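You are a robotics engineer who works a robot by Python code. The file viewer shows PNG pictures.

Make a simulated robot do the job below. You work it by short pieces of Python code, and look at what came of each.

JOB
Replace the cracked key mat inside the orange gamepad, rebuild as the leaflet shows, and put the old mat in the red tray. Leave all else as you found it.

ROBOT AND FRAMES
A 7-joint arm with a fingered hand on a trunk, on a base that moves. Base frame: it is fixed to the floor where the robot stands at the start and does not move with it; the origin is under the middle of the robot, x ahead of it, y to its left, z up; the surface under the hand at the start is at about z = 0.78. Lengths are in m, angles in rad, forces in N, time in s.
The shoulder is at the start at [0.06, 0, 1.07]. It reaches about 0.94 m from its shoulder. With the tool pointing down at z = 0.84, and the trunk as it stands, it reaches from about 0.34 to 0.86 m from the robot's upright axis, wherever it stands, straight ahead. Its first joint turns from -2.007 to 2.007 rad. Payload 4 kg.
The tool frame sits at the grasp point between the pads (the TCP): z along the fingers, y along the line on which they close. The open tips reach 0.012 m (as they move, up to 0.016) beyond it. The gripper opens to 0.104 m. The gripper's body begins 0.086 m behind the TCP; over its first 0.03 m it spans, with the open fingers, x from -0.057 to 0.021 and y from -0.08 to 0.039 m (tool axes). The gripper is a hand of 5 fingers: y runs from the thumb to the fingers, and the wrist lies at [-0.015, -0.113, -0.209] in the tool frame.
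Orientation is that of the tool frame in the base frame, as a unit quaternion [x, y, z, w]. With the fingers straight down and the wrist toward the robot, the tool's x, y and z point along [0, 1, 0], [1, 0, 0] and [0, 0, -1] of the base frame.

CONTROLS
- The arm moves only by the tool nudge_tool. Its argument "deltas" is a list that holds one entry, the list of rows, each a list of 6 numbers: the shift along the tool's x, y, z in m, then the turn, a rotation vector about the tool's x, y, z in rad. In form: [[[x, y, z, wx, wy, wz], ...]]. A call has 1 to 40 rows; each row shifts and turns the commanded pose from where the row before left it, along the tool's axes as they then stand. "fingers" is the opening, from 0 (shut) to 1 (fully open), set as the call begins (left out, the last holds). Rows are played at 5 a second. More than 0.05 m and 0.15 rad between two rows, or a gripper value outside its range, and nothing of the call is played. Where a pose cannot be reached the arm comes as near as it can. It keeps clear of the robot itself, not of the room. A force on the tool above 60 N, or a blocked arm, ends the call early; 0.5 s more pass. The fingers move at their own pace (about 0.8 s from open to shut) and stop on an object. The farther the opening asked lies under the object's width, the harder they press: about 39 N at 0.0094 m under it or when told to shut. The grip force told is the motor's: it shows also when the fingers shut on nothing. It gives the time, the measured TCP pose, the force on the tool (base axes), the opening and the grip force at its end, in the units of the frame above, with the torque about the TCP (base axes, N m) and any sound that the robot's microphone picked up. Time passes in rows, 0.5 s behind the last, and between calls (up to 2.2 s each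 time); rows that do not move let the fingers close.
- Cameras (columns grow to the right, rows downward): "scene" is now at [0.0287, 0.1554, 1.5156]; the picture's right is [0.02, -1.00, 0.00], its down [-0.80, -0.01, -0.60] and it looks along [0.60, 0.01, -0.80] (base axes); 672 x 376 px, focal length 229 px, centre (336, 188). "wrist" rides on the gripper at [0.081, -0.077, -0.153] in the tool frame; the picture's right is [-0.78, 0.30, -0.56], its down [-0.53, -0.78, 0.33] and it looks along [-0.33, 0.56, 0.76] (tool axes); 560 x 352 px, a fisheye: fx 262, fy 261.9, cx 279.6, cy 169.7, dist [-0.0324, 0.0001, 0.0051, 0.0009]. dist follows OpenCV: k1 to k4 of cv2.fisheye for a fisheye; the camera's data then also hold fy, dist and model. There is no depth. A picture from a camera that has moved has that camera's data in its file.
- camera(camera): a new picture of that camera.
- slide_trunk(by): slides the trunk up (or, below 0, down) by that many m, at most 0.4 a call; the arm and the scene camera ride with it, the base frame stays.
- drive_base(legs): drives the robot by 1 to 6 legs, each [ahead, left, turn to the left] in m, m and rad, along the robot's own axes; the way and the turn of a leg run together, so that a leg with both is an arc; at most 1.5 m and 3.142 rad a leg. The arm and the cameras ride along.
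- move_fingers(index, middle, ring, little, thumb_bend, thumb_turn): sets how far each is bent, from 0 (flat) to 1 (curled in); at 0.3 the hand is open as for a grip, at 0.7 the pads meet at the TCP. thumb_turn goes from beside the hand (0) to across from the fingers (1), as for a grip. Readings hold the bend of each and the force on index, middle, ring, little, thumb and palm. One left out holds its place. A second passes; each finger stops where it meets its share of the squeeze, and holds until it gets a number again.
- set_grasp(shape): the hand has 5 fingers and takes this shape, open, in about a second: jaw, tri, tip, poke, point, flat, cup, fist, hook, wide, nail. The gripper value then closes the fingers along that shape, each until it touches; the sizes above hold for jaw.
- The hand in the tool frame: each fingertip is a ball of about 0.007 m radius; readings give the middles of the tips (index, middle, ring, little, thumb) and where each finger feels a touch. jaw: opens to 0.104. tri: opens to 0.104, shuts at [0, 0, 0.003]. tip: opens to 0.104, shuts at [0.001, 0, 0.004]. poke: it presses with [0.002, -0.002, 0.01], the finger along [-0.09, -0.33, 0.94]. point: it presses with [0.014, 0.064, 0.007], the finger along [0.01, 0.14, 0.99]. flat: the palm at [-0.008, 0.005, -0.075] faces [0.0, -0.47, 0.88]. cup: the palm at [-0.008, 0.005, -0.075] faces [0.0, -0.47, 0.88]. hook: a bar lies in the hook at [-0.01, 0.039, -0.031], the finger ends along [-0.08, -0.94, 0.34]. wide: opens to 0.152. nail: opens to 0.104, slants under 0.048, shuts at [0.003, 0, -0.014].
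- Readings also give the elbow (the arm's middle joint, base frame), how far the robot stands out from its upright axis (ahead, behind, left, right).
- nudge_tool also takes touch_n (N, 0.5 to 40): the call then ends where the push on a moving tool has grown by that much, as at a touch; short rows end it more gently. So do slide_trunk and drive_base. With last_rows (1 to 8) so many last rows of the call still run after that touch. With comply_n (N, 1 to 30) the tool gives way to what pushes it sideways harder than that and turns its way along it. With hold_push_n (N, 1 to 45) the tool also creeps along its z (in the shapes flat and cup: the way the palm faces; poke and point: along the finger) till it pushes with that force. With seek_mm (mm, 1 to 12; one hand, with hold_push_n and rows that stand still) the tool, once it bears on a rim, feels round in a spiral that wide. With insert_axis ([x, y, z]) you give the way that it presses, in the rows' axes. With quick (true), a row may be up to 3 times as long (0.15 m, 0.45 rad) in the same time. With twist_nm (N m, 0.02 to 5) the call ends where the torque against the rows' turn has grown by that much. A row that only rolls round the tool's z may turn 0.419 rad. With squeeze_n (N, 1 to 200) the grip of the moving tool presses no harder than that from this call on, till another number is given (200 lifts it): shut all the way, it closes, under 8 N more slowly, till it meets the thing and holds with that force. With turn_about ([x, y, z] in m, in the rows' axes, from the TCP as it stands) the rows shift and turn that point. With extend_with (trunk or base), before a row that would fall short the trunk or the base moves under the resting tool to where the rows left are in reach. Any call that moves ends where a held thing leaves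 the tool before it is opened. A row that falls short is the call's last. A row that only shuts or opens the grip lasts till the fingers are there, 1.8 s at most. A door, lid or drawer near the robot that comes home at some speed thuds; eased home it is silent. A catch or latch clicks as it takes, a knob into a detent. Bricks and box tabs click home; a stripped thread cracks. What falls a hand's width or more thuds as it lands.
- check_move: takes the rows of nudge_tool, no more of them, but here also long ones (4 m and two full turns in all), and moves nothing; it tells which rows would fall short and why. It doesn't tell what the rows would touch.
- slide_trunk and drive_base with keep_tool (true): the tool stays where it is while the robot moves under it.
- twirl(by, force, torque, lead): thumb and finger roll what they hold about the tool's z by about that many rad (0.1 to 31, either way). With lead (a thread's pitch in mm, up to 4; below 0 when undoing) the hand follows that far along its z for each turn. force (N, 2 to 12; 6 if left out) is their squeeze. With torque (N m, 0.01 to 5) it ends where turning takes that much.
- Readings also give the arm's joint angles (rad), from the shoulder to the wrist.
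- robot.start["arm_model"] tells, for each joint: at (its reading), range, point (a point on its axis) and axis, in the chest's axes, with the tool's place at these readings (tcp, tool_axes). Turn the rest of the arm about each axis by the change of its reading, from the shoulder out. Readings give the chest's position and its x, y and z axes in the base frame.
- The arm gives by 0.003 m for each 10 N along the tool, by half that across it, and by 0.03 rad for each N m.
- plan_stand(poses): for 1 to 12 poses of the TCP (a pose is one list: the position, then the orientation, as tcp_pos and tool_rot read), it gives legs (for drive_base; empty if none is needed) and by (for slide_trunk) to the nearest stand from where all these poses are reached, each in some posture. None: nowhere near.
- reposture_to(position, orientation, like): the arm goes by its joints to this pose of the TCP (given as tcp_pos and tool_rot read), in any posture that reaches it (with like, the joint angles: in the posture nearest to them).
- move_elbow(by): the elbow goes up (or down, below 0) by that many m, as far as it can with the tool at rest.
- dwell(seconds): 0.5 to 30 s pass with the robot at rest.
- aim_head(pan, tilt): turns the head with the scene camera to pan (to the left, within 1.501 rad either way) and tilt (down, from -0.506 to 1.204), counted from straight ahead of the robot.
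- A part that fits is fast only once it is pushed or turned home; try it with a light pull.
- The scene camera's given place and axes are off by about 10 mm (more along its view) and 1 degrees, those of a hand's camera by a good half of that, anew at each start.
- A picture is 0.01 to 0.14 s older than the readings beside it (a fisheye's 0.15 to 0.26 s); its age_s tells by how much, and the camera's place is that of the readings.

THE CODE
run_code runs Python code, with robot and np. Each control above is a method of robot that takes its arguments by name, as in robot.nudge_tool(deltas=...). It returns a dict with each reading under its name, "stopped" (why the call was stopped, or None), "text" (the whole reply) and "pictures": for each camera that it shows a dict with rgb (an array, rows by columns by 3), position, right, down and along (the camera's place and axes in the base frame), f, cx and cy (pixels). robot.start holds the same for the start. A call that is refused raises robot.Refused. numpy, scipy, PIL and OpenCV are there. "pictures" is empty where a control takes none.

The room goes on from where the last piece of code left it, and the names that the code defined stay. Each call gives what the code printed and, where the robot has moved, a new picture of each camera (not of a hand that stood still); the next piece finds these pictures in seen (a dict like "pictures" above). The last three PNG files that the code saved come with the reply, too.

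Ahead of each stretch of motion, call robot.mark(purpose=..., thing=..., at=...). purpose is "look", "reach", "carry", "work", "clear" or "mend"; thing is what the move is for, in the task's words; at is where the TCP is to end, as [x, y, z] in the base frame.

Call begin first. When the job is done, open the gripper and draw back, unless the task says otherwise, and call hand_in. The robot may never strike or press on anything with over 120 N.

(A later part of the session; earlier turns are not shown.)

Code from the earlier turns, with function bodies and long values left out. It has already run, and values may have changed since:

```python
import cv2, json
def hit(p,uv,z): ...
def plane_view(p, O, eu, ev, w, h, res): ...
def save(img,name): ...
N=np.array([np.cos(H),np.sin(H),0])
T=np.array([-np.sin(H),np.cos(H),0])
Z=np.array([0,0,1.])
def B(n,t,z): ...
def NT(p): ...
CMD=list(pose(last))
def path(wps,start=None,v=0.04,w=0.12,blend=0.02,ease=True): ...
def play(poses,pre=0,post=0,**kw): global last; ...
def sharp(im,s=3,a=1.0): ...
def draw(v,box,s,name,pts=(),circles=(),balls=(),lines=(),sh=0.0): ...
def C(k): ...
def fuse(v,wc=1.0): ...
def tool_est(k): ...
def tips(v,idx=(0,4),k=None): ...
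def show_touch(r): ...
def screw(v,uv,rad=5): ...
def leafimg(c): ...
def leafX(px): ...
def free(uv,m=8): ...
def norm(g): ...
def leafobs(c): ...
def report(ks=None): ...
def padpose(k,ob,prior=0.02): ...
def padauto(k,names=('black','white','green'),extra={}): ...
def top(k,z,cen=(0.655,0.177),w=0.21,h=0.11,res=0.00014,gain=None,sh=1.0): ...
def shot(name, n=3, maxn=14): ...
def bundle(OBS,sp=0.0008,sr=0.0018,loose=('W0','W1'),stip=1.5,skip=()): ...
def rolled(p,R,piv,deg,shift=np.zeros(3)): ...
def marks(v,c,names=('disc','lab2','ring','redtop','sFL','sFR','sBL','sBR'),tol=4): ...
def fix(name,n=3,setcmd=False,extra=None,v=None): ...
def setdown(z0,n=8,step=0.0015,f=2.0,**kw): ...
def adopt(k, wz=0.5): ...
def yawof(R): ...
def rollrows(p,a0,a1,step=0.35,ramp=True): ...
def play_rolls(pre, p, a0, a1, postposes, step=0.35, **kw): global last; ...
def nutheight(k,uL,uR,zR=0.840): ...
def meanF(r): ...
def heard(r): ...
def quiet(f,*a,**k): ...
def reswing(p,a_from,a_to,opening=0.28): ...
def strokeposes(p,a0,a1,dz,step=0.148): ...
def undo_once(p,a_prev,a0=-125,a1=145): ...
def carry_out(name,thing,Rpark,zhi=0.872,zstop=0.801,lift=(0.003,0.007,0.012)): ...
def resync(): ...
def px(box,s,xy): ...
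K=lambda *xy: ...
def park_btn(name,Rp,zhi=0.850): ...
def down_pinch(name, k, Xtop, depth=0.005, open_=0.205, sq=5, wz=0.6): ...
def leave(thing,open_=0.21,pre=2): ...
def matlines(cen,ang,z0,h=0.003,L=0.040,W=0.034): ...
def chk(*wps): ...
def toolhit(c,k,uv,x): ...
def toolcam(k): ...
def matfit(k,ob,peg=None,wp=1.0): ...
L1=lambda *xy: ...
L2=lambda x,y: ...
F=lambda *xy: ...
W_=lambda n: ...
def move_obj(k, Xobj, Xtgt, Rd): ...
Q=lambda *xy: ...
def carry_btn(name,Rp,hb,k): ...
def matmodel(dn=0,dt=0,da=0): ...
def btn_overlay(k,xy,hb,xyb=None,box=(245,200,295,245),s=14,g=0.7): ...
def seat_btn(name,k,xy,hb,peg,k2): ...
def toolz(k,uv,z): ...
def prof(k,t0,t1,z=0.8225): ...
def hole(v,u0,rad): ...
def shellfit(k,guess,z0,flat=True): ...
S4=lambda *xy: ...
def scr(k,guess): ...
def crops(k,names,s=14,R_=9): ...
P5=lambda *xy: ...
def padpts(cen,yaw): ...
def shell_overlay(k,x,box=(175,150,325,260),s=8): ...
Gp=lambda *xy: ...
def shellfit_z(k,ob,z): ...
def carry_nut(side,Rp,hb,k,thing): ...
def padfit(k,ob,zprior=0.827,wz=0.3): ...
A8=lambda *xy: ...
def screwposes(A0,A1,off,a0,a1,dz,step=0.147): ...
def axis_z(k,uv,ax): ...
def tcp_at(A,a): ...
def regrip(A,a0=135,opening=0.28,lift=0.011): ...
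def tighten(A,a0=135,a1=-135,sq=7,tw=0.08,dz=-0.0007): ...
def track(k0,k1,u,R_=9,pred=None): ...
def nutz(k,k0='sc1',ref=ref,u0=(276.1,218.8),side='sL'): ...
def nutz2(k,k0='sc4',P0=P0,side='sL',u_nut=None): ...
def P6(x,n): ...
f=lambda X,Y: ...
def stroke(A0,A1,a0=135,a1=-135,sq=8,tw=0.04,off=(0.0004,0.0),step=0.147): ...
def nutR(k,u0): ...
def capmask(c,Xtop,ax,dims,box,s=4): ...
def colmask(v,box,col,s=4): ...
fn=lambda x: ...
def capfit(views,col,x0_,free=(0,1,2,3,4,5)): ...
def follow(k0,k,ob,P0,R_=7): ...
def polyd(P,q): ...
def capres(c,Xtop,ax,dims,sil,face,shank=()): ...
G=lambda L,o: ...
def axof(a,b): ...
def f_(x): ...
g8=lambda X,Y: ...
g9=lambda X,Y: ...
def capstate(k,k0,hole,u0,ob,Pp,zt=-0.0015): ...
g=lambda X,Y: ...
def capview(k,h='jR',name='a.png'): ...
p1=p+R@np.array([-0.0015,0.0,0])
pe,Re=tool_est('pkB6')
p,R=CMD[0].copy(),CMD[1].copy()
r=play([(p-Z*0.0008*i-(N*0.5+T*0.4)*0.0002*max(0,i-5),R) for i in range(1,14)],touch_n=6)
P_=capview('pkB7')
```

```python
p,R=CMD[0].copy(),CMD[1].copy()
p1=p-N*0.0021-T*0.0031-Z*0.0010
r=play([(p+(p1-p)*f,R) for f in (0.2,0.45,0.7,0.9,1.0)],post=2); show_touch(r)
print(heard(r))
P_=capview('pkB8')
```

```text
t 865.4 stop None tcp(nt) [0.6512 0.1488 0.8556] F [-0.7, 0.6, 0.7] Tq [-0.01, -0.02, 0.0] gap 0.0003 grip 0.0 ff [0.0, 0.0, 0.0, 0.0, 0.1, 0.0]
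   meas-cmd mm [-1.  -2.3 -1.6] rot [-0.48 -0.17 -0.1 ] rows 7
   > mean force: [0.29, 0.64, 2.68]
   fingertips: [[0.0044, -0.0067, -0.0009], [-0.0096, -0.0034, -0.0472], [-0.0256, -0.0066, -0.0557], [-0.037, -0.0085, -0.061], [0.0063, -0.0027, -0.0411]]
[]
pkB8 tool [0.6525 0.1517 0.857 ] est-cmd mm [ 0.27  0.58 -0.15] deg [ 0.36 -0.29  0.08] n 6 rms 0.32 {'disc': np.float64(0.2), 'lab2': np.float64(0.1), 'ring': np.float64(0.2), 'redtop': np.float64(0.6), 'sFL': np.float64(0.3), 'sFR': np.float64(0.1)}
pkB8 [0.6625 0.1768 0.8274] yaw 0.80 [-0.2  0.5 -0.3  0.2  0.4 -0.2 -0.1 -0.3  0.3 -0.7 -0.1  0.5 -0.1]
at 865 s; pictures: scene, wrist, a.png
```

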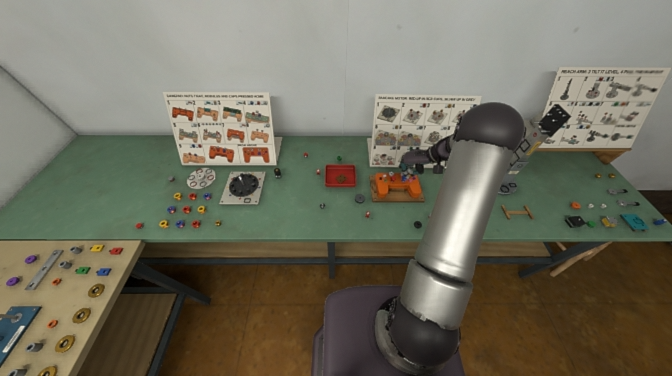

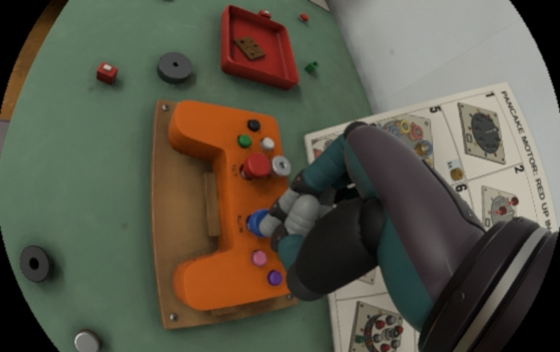

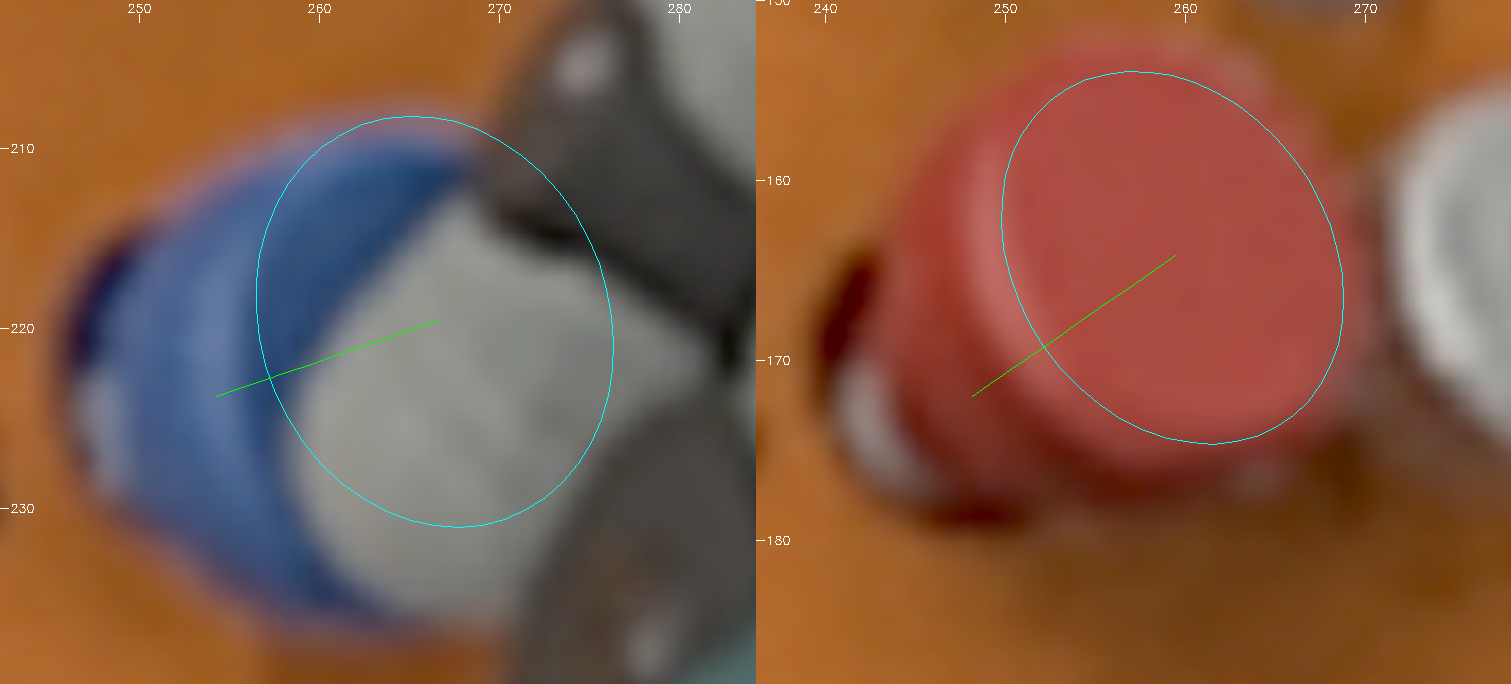

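```python
p,R=CMD[0].copy(),CMD[1].copy()
pe,Re=tool_est('pkB8'); d=Re.T@(P_['jR']+Z*0.019-pe); print(d)
p1=p+R@np.array([d[0]-0.0015,d[1]+0.002,0])
r=play([(p+Z*0.003,R),(p1+Z*0.009,R)])
r=robot.set_grasp(shape='tip'); last=r
r=play([(p1+Z*0.009,R)]*3+[(p1+Z*0.008,R),(p1+Z*0.0065,R),(p1+Z*0.0055,R)],post=3,fingers=0.0,squeeze_n=5); show_touch(r)
P_=capview('tpB')
pe,Re=tool_est('tpB'); print((Re.T@(P_['jR']+Z*0.019-pe)).round(4))
draw(C('tpB'),(235,195,300,250),16,'b.png',balls=tips(C('tpB'),k='tpB'),sh=0.6)
```

```text
[0.0016 0.0024 0.0109]
t 866.5 stop None tcp(nt) [0.653  0.1517 0.8658] F [-0.4, 0.2, -0.1] Tq [0.03, 0.0, 0.0] gap 0.0003 grip 0.1 ff [0.1, 0.0, 0.0, 0.0, 0.0, 0.1]
   meas-cmd mm [-1.3 -3.2 -0.4] rot [-0.48 -0.17 -0.1 ] rows 2
t 874.7 stop None tcp(nt) [0.6535 0.1522 0.8615] F [0.1, 0.0, -0.1] Tq [0.02, 0.03, 0.03] gap 0.0 grip 4.9 ff [0.1, 0.1, 0.1, 0.0, 0.0, 0.0]
   meas-cmd mm [-0.8 -2.8 -1.2] rot [-0.48 -0.17 -0.1 ] rows 9
   > mean force: [0.15, 0.19, 0.39]
   fingertips: [[0.0005, 0.0061, 0.0054], [-0.0089, -0.0025, -0.0572], [-0.0247, -0.007, -0.0645], [-0.0369, -0.0056, -0.0685], [0.0002, -0.0034, 0.0033]]
tpB tool [0.654  0.1548 0.8625] est-cmd mm [-0.28 -0.12 -0.15] deg [ 0.37 -0.29  0.07] n 6 rms 0.38 {'disc': np.float64(0.2), 'lab2': np.float64(0.1), 'ring': np.float64(0.2), 'redtop': np.float64(0.8), 'sFL': np.float64(0.3), 'sFR': np.float64(0.2)}
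tpB [0.6641 0.1783 0.8271] yaw 1.24 [-0.3 -0.4 -0.4  1.   0.4 -0.3 -0.1 -0.4  0.4 -0.7  0.2  0.7 -0.4]
[0.0006 0.001  0.0168]
at 875 s; pictures: scene, wrist, a.png, b.png
```

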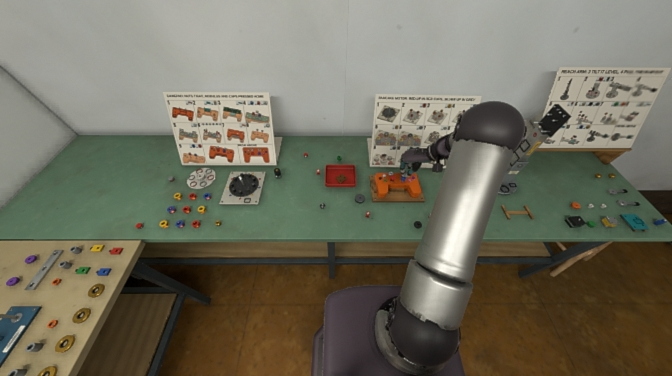

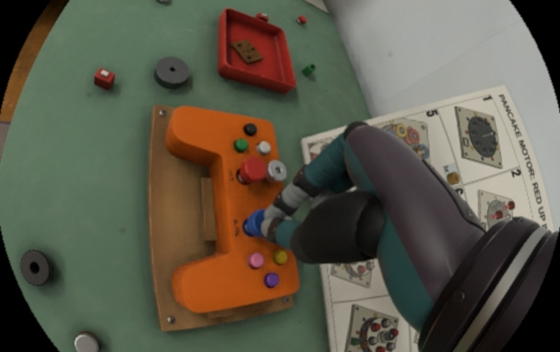

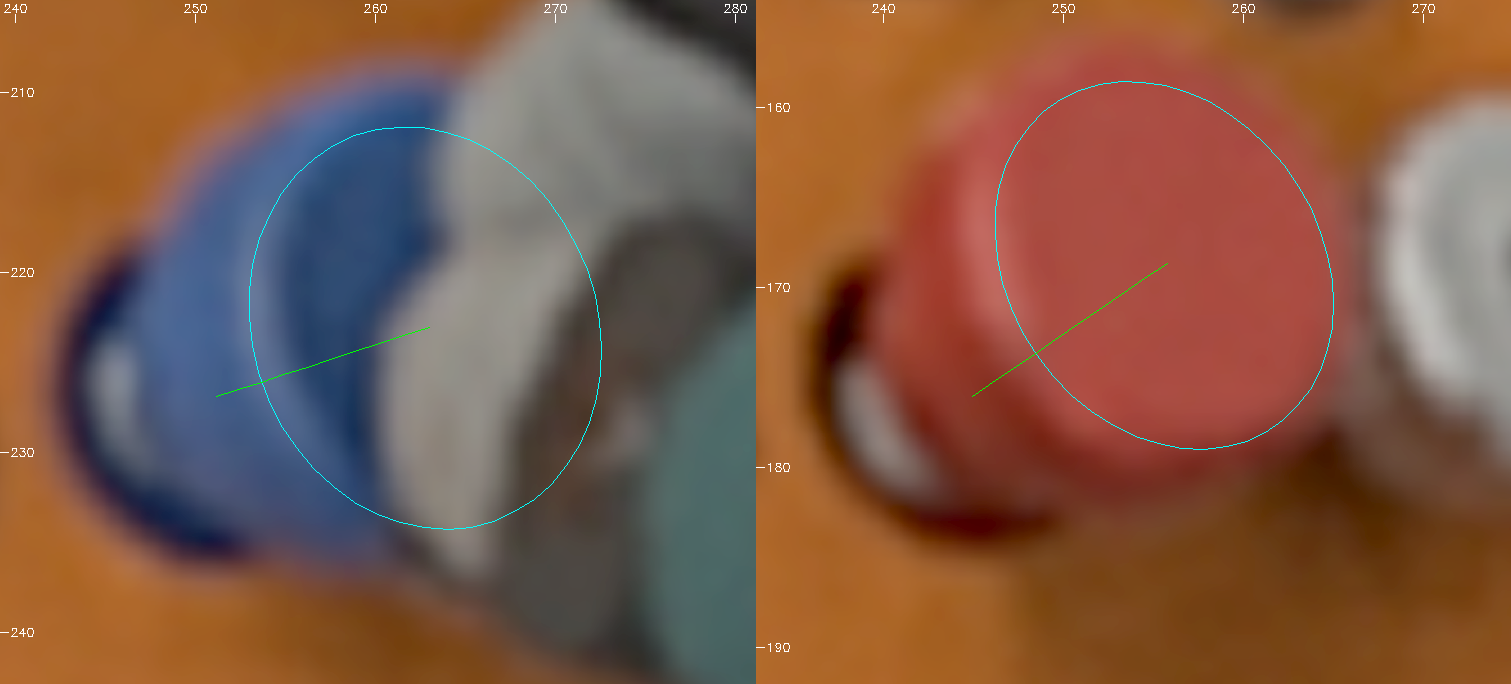

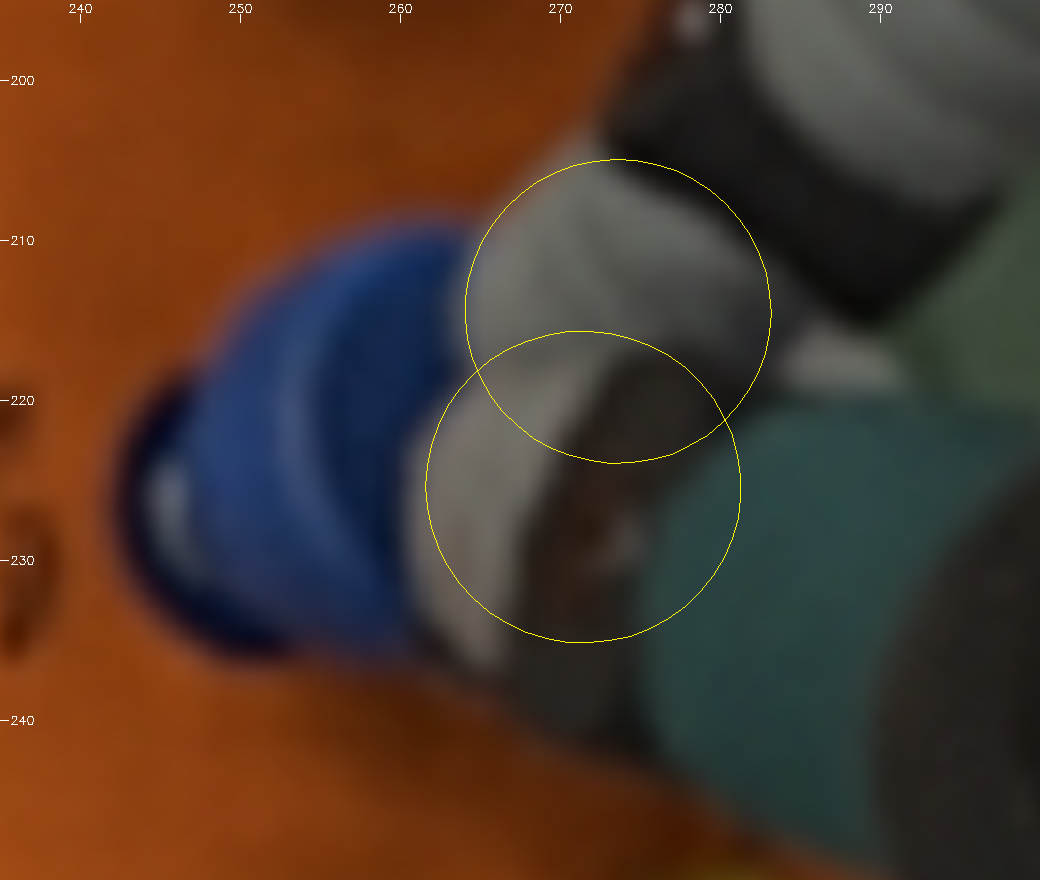

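```python
p,R=CMD[0].copy(),CMD[1].copy()
p1=p+R@np.array([-0.0006,-0.0026,0])
lat=-N*0.0008-T*0.0011
ps=[(p1-Z*0.0005,R),(p1-Z*0.0015,R)]+[(p1-Z*(0.0015+0.0009*i)+lat*min(1,i/4),R) for i in range(1,6)]
r=play(ps,post=2); show_touch(r); print(heard(r))
P_=capview('tpB2')
```

```text
t 876.6 stop None tcp(nt) [0.6522 0.1499 0.8586] F [-0.9, 0.7, 5.8] Tq [0.08, 0.0, 0.02] gap 0.0 grip 4.6 ff [0.0, 0.0, 0.0, 0.1, 0.0, 0.0]
   meas-cmd mm [-0.5 -1.4  1.9] rot [-0.71 -0.14 -0.1 ] rows 9
   > mean force: [-0.35, 0.5, 4.74]
   fingertips: [[0.0015, 0.0061, 0.0042], [-0.0089, -0.0025, -0.0572], [-0.0246, -0.0043, -0.0638], [-0.0369, -0.0056, -0.0685], [-0.0005, -0.0047, 0.0023]]
[]
tpB2 tool [0.6533 0.1526 0.8592] est-cmd mm [0.61 1.29 2.5 ] deg [ 0.52 -0.37  0.09] n 6 rms 0.30 {'disc': np.float64(0.2), 'lab2': np.float64(0.1), 'ring': np.float64(0.2), 'redtop': np.float64(0.7), 'sFL': np.float64(0.2), 'sFR': np.float64(0.1)}
tpB2 [0.6641 0.1784 0.827 ] yaw 1.18 [-0.2 -0.3 -0.5  1.1  0.6 -0.3 -0.  -0.5  0.5 -0.8 -0.   0.7 -0.5]
at 877 s; pictures: scene, wrist, a.png
```

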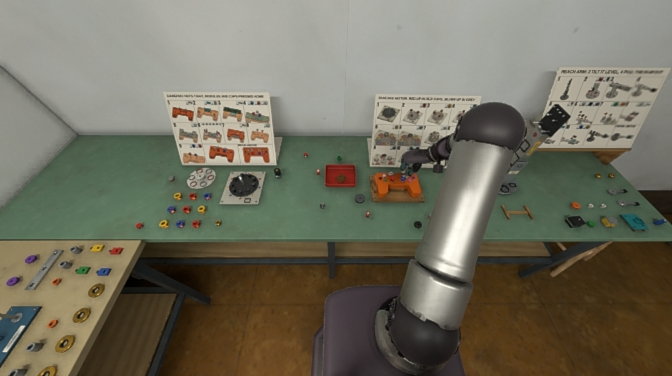

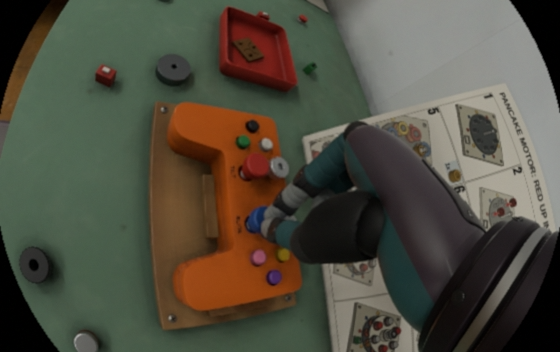

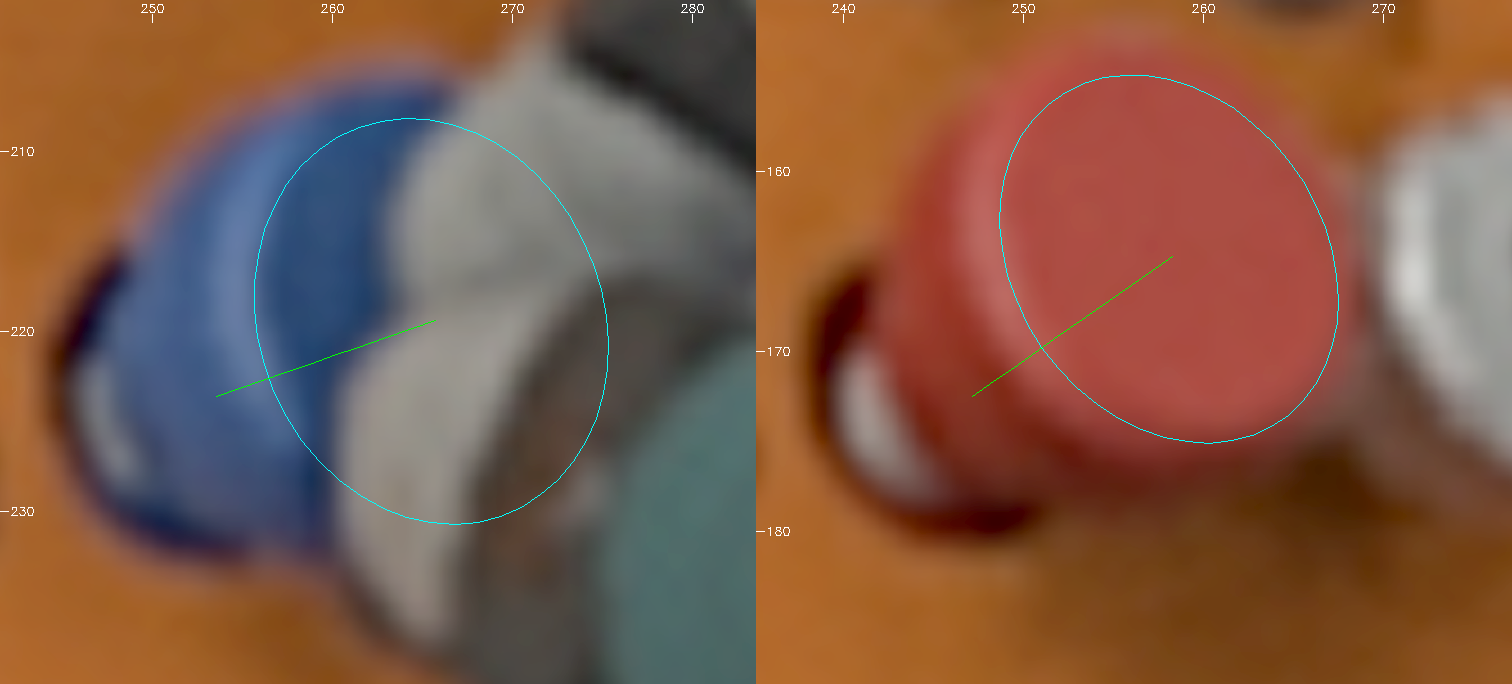

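```python
p,R=CMD[0].copy(),CMD[1].copy()
d=-N*0.0006-T*0.0010-Z*0.0026
r=play([(p+d*f,R) for f in (0.3,0.6,0.85,1.0)],post=2); show_touch(r); print(heard(r))
P_=capview('tpB3')
```

```text
t 877.9 stop None tcp(nt) [0.6524 0.1495 0.8583] F [-1.1, 2.0, 11.8] Tq [0.13, 0.06, 0.02] gap 0.0 grip 5.0 ff [18.0, 0.0, 0.0, 0.0, 0.1, 0.0]
   meas-cmd mm [ 0.3 -0.8  4.2] rot [-0.95 -0.22 -0.1 ] rows 6
   > mean force: [-0.82, 2.24, 12.04]
   > touch: [[0.0025, 0.0059, 0.0106], -, -, -, -]
   fingertips: [[0.0006, 0.0046, 0.0033], [-0.0089, -0.0025, -0.0572], [-0.0246, -0.0043, -0.0638], [-0.0369, -0.0056, -0.0685], [-0.0005, -0.0047, 0.0023]]
   touch: [[0.0025, 0.0059, 0.0106], -, -, -, -]
[]
tpB3 tool [0.6534 0.1522 0.8587] est-cmd mm [1.29 1.88 4.64] deg [ 0.74 -0.49  0.12] n 6 rms 0.34 {'disc': np.float64(0.1), 'lab2': np.float64(0.1), 'ring': np.float64(0.3), 'redtop': np.float64(0.7), 'sFL': np.float64(0.2), 'sFR': np.float64(0.1)}
tpB3 [0.664  0.1782 0.827 ] yaw 1.16 [-0.1 -0.4 -0.6  0.9  0.6 -0.2 -0.1 -0.5  0.4 -0.8 -0.   0.8 -0.5]
at 878 s; pictures: scene, wrist, a.png
```

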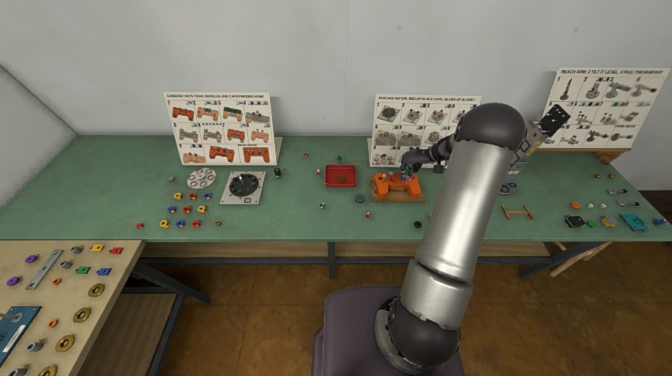

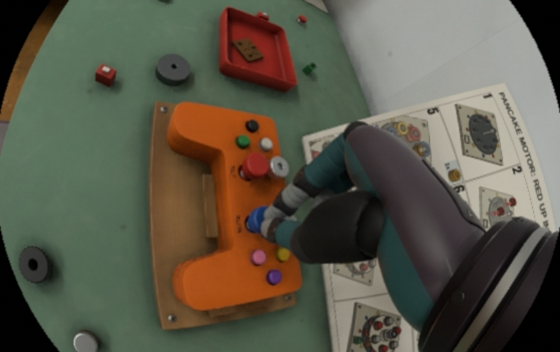

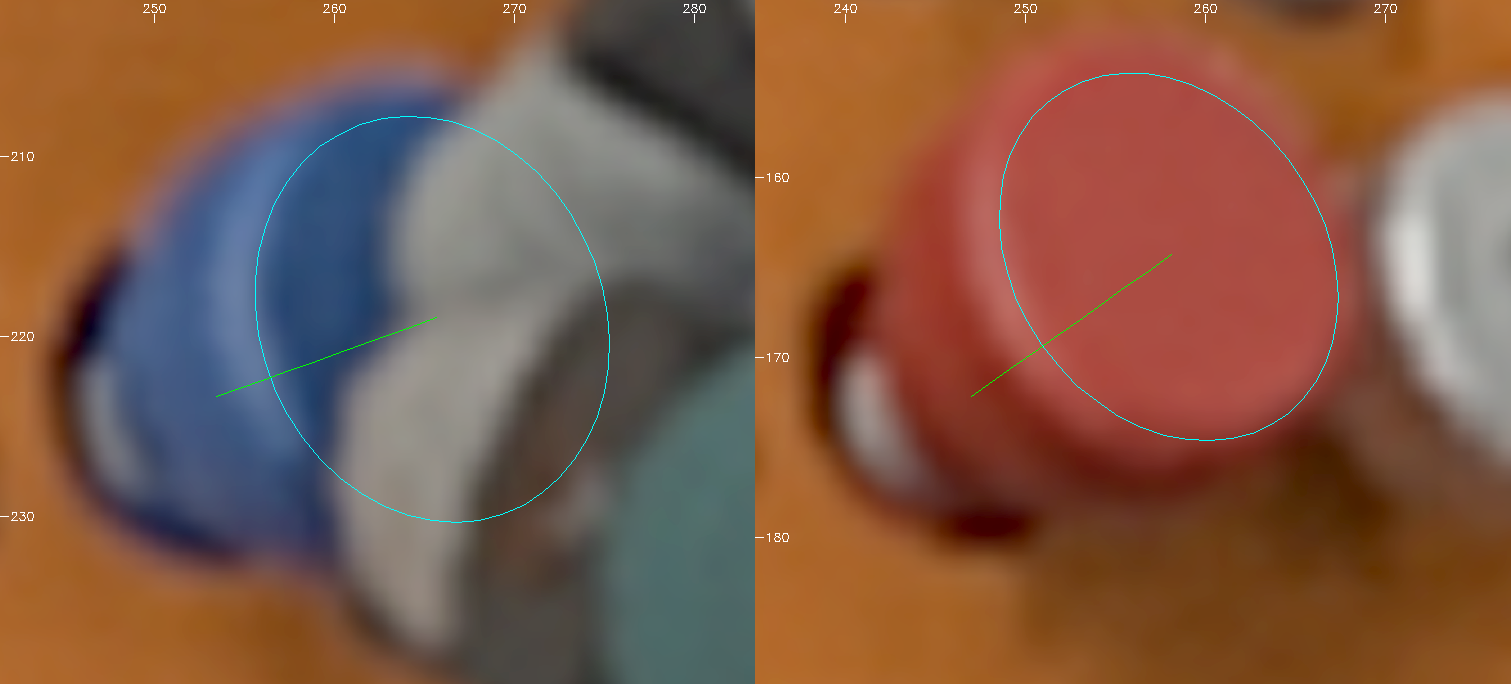

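```python
def padview(k,cen,z,w=0.06,h=0.05,res=0.00008): return plane_view(C(k),B(cen[0],cen[1],z),-T,-N,w,h,res)
def reg(k0,k):
    # shift of the shell plane between two views, from labels and the front edge
    a=padview(k0,(0.637,0.176),0.8274,0.11,0.018,0.0001).astype(np.float32).mean(2); b=padview(k,(0.637,0.176),0.8274,0.118,0.026,0.0001).astype(np.float32).mean(2)
    hp=lambda x: cv2.GaussianBlur(x,(0,0),5)-cv2.GaussianBlur(x,(0,0),30)
    m=cv2.matchTemplate(hp(b),hp(a),cv2.TM_CCOEFF_NORMED); j=np.unravel_index(m.argmax(),m.shape)
    return np.array([-(j[0]-(m.shape[0]-1)/2)*0.0001,-(j[1]-(m.shape[1]-1)/2)*0.0001]),m.max()
ims=[];ims2=[]
for k in ('pkB','pkB5','plB2','pkB6','tpB','tpB3'):
    d,q=reg('pkB',k); print(k,(d*1000).round(2),round(q,2))
    for L,z in ((ims,0.8463),(ims2,0.8272)):
        im=padview(k,(0.652+d[0],0.154+d[1]),z,0.032,0.04,0.00011); im=np.ascontiguousarray((255*(sharp(im,7,0.8)/255.)**0.65).astype(np.uint8))
        cx,cy=im.shape[1]//2,im.shape[0]//2; cv2.circle(im,(cx,cy),int((0.0095 if z>0.84 else 0.0066)/0.00011),(255,255,0),1); cv2.putText(im,k,(4,16),0,0.5,(255,255,255),1); L.append(im)
save(np.vstack([np.hstack(ims),np.hstack(ims2)]),'a.png')
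```

```text
pkB [-0.05  0.05] 0.94
pkB5 [0.05 0.05] 0.87
plB2 [-0.05 -0.15] 0.87
pkB6 [0.05 0.35] 0.89
tpB [1.05 1.25] 0.85
tpB3 [0.85 1.05] 0.86
at 878 s; pictures: a.png
```

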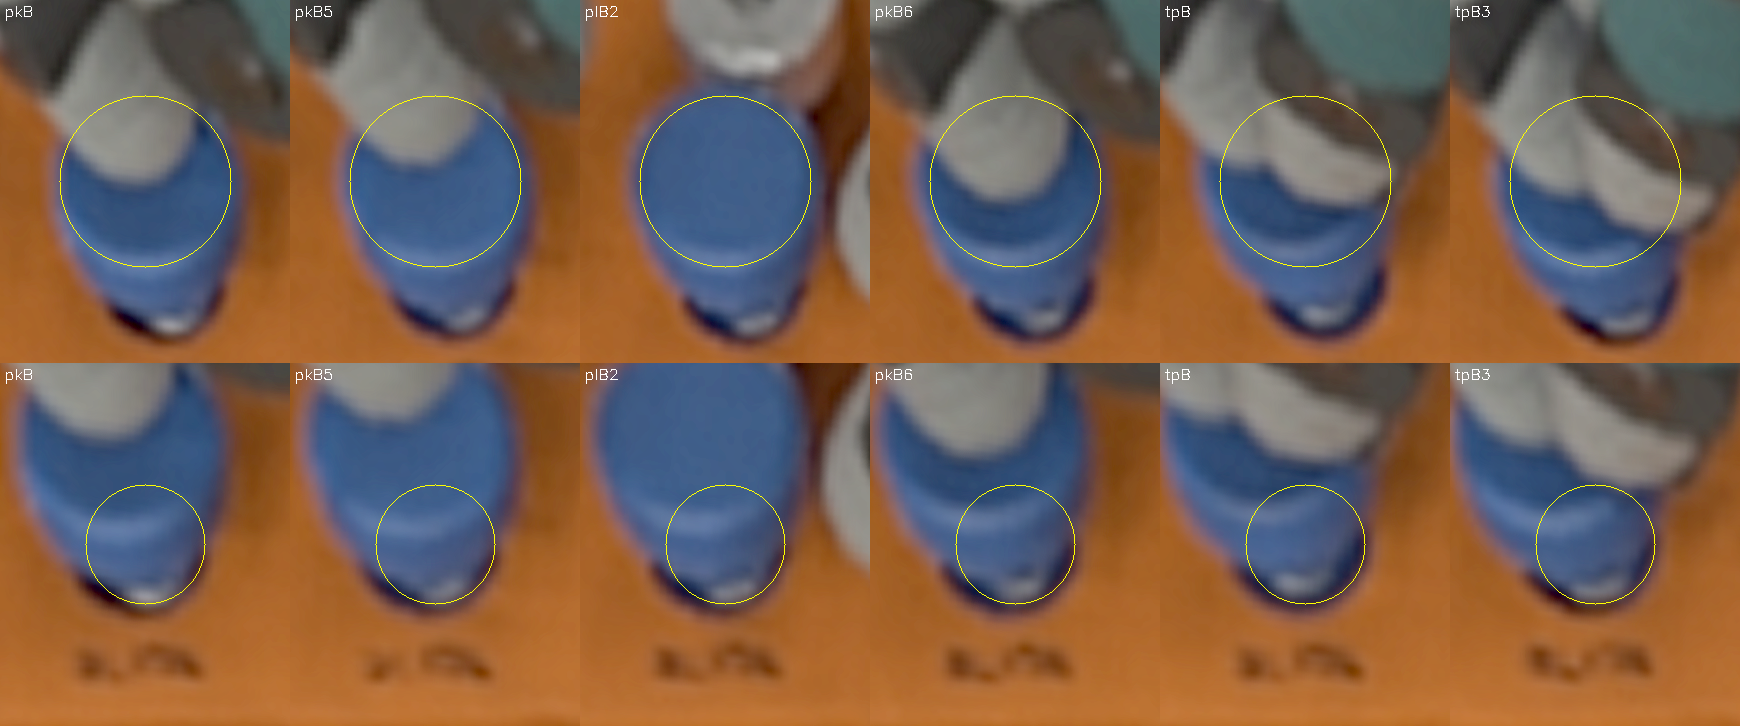

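```python
p,R=CMD[0].copy(),CMD[1].copy()
ps=[(p+B(*(np.array(d)*1e-3))-B(0,0,0),R) for d in ((-0.2,-0.4,0.5),(-0.4,-0.8,1.0),(-0.6,-1.2,1.5),(-0.7,-1.5,1.9))]
r=play(ps,post=2); show_touch(r); print(heard(r))
c=fix('tpB4',n=6)
def capcmp(ks,t0=0.154,name='a.png'):
    ims=[];ims2=[]
    for k in ks:
        d,q=reg('pkB',k); print(k,(d*1000).round(2),round(q,2))
        for L,z in ((ims,0.8463),(ims2,0.8272)):
            im=padview(k,(0.652+d[0],t0+d[1]),z,0.032,0.04,0.00009); im=np.ascontiguousarray((255*(sharp(im,8,0.8)/255.)**0.65).astype(np.uint8))
            cx,cy=im.shape[1]//2,im.shape[0]//2; cv2.circle(im,(cx,cy),int((0.0095 if z>0.84 else 0.0066)/0.00009),(255,255,0),1); cv2.putText(im,k,(4,16),0,0.5,(255,255,255),1); L.append(im)
    save(np.vstack([np.hstack(ims),np.hstack(ims2)]),name)
capcmp(['pkB','tpB2','tpB3','tpB4'])
```

```text
t 879.2 stop None tcp(nt) [0.6517 0.1481 0.8582] F [0.3, 2.4, 7.2] Tq [0.1, -0.02, 0.0] gap 0.0 grip 4.9 ff [12.8, 0.0, 0.0, 0.0, 0.1, 0.1]
   meas-cmd mm [ 0.3 -0.7  2.2] rot [-0.97 -0.33 -0.1 ] rows 6
   > mean force: [0.65, 2.07, 8.09]
   > touch: [[0.0023, 0.0058, 0.0093], -, -, -, -]
   fingertips: [[0.0007, 0.0058, 0.0046], [-0.0089, -0.0025, -0.0572], [-0.0246, -0.0043, -0.0638], [-0.0369, -0.0056, -0.0685], [-0.0005, -0.0047, 0.0023]]
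   touch: [[0.0023, 0.0058, 0.0093], -, -, -, -]
[]
tpB4 tool [0.6527 0.1509 0.8591] est-cmd mm [1.25 2.09 3.14] deg [ 0.69 -0.49  0.1 ] n 6 rms 0.32 {'disc': np.float64(0.2), 'lab2': np.float64(0.0), 'ring': np.float64(0.2), 'redtop': np.float64(0.7), 'sFL': np.float64(0.2), 'sFR': np.float64(0.2)}
pkB [-0.05  0.05] 0.94
tpB2 [0.85 1.05] 0.85
tpB3 [0.85 1.05] 0.86
tpB4 [0.75 1.05] 0.83
at 879 s; pictures: scene, wrist, a.png
```

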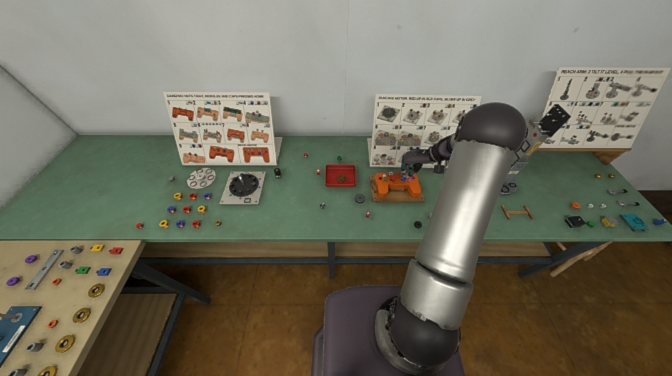

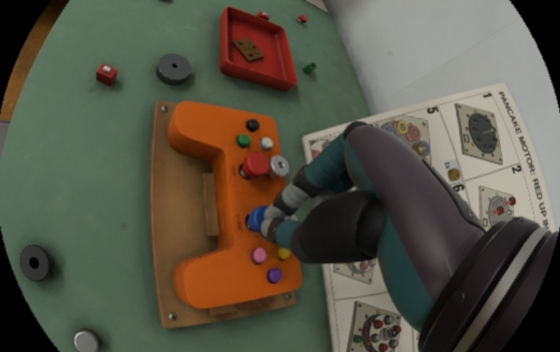

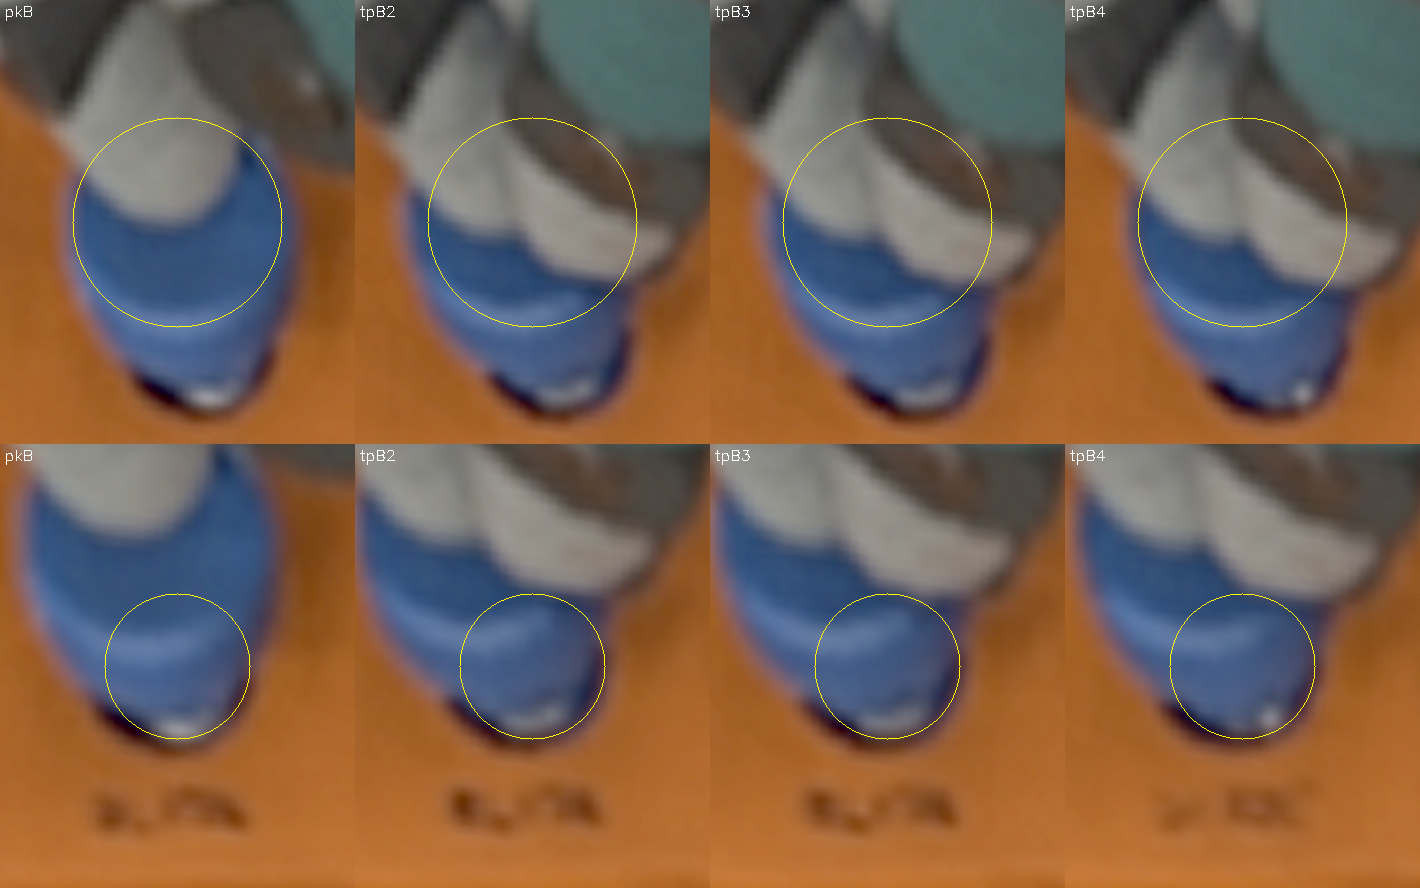

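```python
p,R=CMD[0].copy(),CMD[1].copy()
d,q=reg('pkB','tpB4'); XR=B(0.6515+d[0],0.1985+d[1],0.8465)
robot.mark(purpose='mend',thing='red cap: light pull to check it',at=list(XR))
r=play([(p+N*0.0006+T*0.001+Z*0.0025,R),(p+N*0.001+T*0.0018+Z*0.006,R),(p+N*0.001+T*0.003+Z*0.010,R)])
tgt=XR-R@np.array([0.0008,0.0,0])+Z*0.0135
ps=path([(tgt+Z*0.005,R),(tgt,R)],v=0.014,blend=0.005)
r=play(ps,post=1,fingers=0.3); show_touch(r)
c=fix('plR4',n=6)
a=draw(c,(220,170,320,300),8,None,balls=tips(c,k='plR4'),sh=0.6,pts=[XR]); save((255*(a/255.)**0.8).astype(np.uint8),'a.png')
```

```text
t 880.4 stop None tcp(nt) [0.6523 0.1483 0.8653] F [-0.2, 0.0, 0.7] Tq [-0.02, 0.03, 0.0] gap 0.0 grip 5.0 ff [0.0, 0.1, 0.0, 0.0, 0.1, 0.0]
   meas-cmd mm [-0.1 -3.5 -0.7] rot [-0.48 -0.17 -0.1 ] rows 3
t 882.0 stop None tcp(nt) [0.6528 0.1968 0.8599] F [0.8, 0.1, -0.3] Tq [-0.03, 0.0, -0.03] gap 0.031 grip 0.0 ff [0.0, 0.1, 0.1, 0.0, 0.0, 0.0]
   meas-cmd mm [-0.2 -2.3 -0.1] rot [-0.48 -0.17 -0.1 ] rows 7
   fingertips: [[0.0, 0.0229, 0.0041], [-0.0088, -0.0041, -0.046], [-0.0247, -0.0075, -0.0551], [-0.0372, -0.008, -0.0615], [0.0004, -0.0237, 0.003]]
plR4 tool [0.6523 0.1991 0.8616] est-cmd mm [-0.67 -0.01  1.58] deg [ 0.4  -0.24 -0.  ] n 5 rms 0.41 {'disc': np.float64(0.2), 'lab2': np.float64(0.0), 'redtop': np.float64(0.8), 'sFL': np.float64(0.2)}
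at 882 s; pictures: scene, wrist, a.png
```

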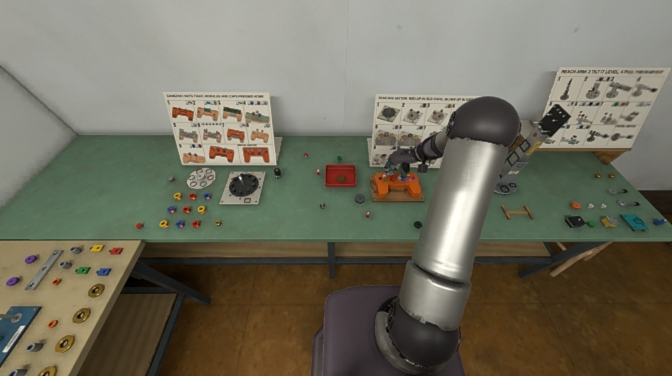

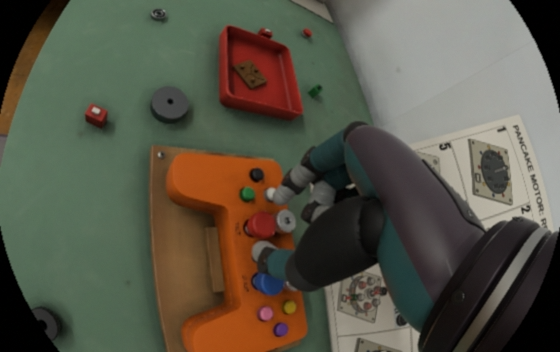

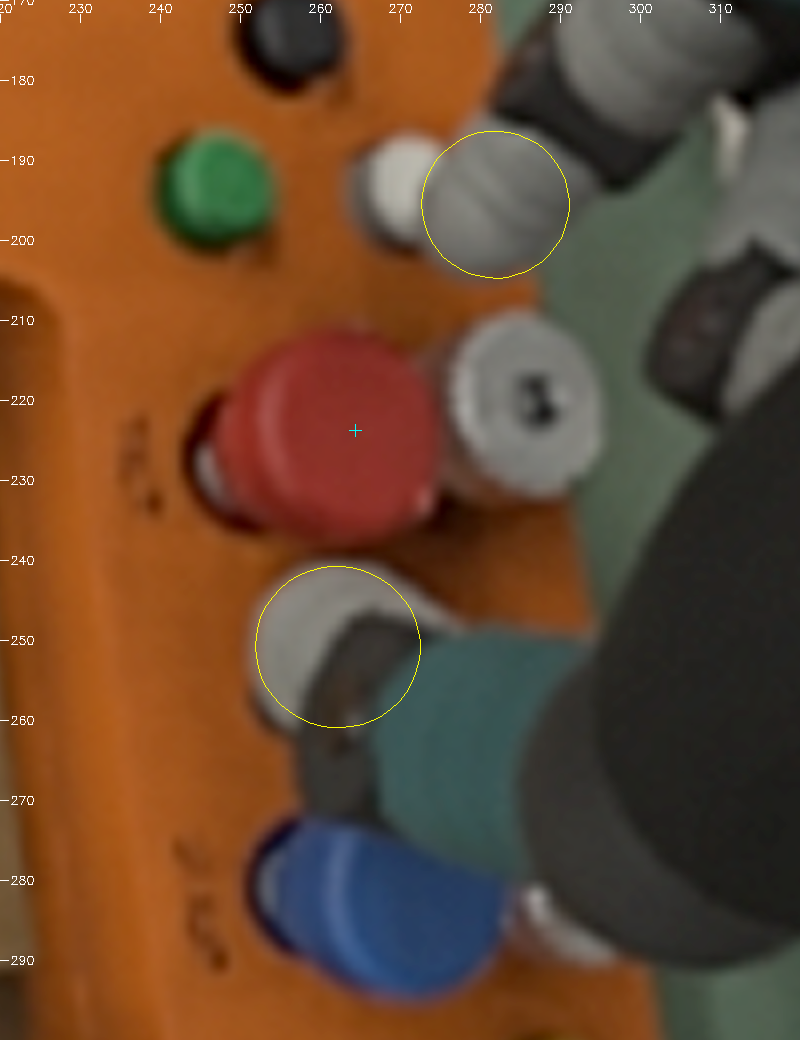

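```python
pe,Re=tool_est('plR4'); X=hit(C('plR4'),(264.2,223.6),0.8465); d=Re.T@(X-pe); print(NT(X),d)
p,R=CMD[0].copy(),CMD[1].copy()
p1=p+R@np.array([d[0]-0.0004,d[1]-0.0001,d[2]+0.0006]); h=p[2]-p1[2]
r=play([(p1+Z*h*f,R) for f in (0.75,0.42,0.15,0.0)],post=0)
r=play([],post=4,fingers=0.0,squeeze_n=6); show_touch(r)
c=fix('plR5',n=6)
r=play([(p1+Z*0.00075*i,R) for i in range(1,7)],post=2); show_touch(r); print(heard(r))
c=fix('plR6',n=6)
save(np.hstack([draw(C(k),(225,175,320,305),7,None,sh=0.6) for k in ('plR5','plR6')]),'a.png')
```

```text
[0.6521 0.1997 0.8465] [0.0004 0.0002 0.0151]
t 883.2 stop None tcp(nt) [0.6517 0.1973 0.8437] F [-0.3, -0.3, -0.9] Tq [-0.01, 0.01, -0.01] gap 0.031 grip 0.0 ff [0.0, 0.0, 0.0, 0.1, 0.0, 0.0]
   meas-cmd mm [-1.2 -2.  -0.6] rot [-0.48 -0.17 -0.1 ] rows 4
t 885.2 stop None tcp(nt) [0.6517 0.1974 0.8434] F [-0.2, 1.7, -0.3] Tq [0.01, -0.02, 0.01] gap 0.0144 grip 5.6 ff [6.3, 0.1, 0.1, 0.1, 5.8, 0.0]
   meas-cmd mm [-1.3 -1.9 -0.9] rot [-0.48 -0.17 -0.1 ] rows 4
   > mean force: [-0.13, 0.46, 0.09]
   > touch: [[0.0, 0.0089, 0.0037], -, -, -, [0.0002, -0.0106, 0.0029]]
   fingertips: [[0.0002, 0.0141, 0.0036], [-0.0082, -0.003, -0.059], [-0.025, -0.006, -0.0643], [-0.0362, -0.0061, -0.0697], [0.0, -0.017, 0.0031]]
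   touch: [[0.0, 0.0089, 0.0037], -, -, -, [0.0002, -0.0106, 0.0029]]
plR5 tool [0.6529 0.1993 0.8447] est-cmd mm [-0.09  0.06  0.42] deg [ 0.29 -0.27  0.04] n 4 rms 0.41 {'disc': np.float64(0.2), 'lab2': np.float64(0.3), 'redtop': np.float64(0.7), 'sFL': np.float64(0.3)}
t 886.9 stop None tcp(nt) [0.6531 0.1969 0.8469] F [0.5, -1.6, -3.0] Tq [0.02, -0.04, 0.01] gap 0.0151 grip 6.0 ff [5.9, 0.0, 0.0, 0.0, 6.2, 0.0]
   meas-cmd mm [ 0.1 -2.3 -1.9] rot [-0.48 -0.17 -0.1 ] rows 8
   > mean force: [-0.05, -0.55, -3.28]
   > touch: [[0.0004, 0.0094, 0.0035], -, -, -, [0.0008, -0.0104, 0.003]]
   fingertips: [[0.0002, 0.0141, 0.0036], [-0.0077, -0.0023, -0.0587], [-0.0254, -0.0045, -0.0649], [-0.037, -0.0063, -0.0698], [0.0, -0.017, 0.0031]]
   touch: [[0.0004, 0.0094, 0.0035], -, -, -, [0.0008, -0.0104, 0.003]]
[]
plR6 tool [0.6533 0.1988 0.8484] est-cmd mm [ 0.36 -0.45 -0.42] deg [ 0.25 -0.26  0.03] n 4 rms 0.36 {'disc': np.float64(0.2), 'lab2': np.float64(0.3), 'redtop': np.float64(0.6), 'sFL': np.float64(0.3)}
at 887 s; pictures: scene, wrist, a.png
```

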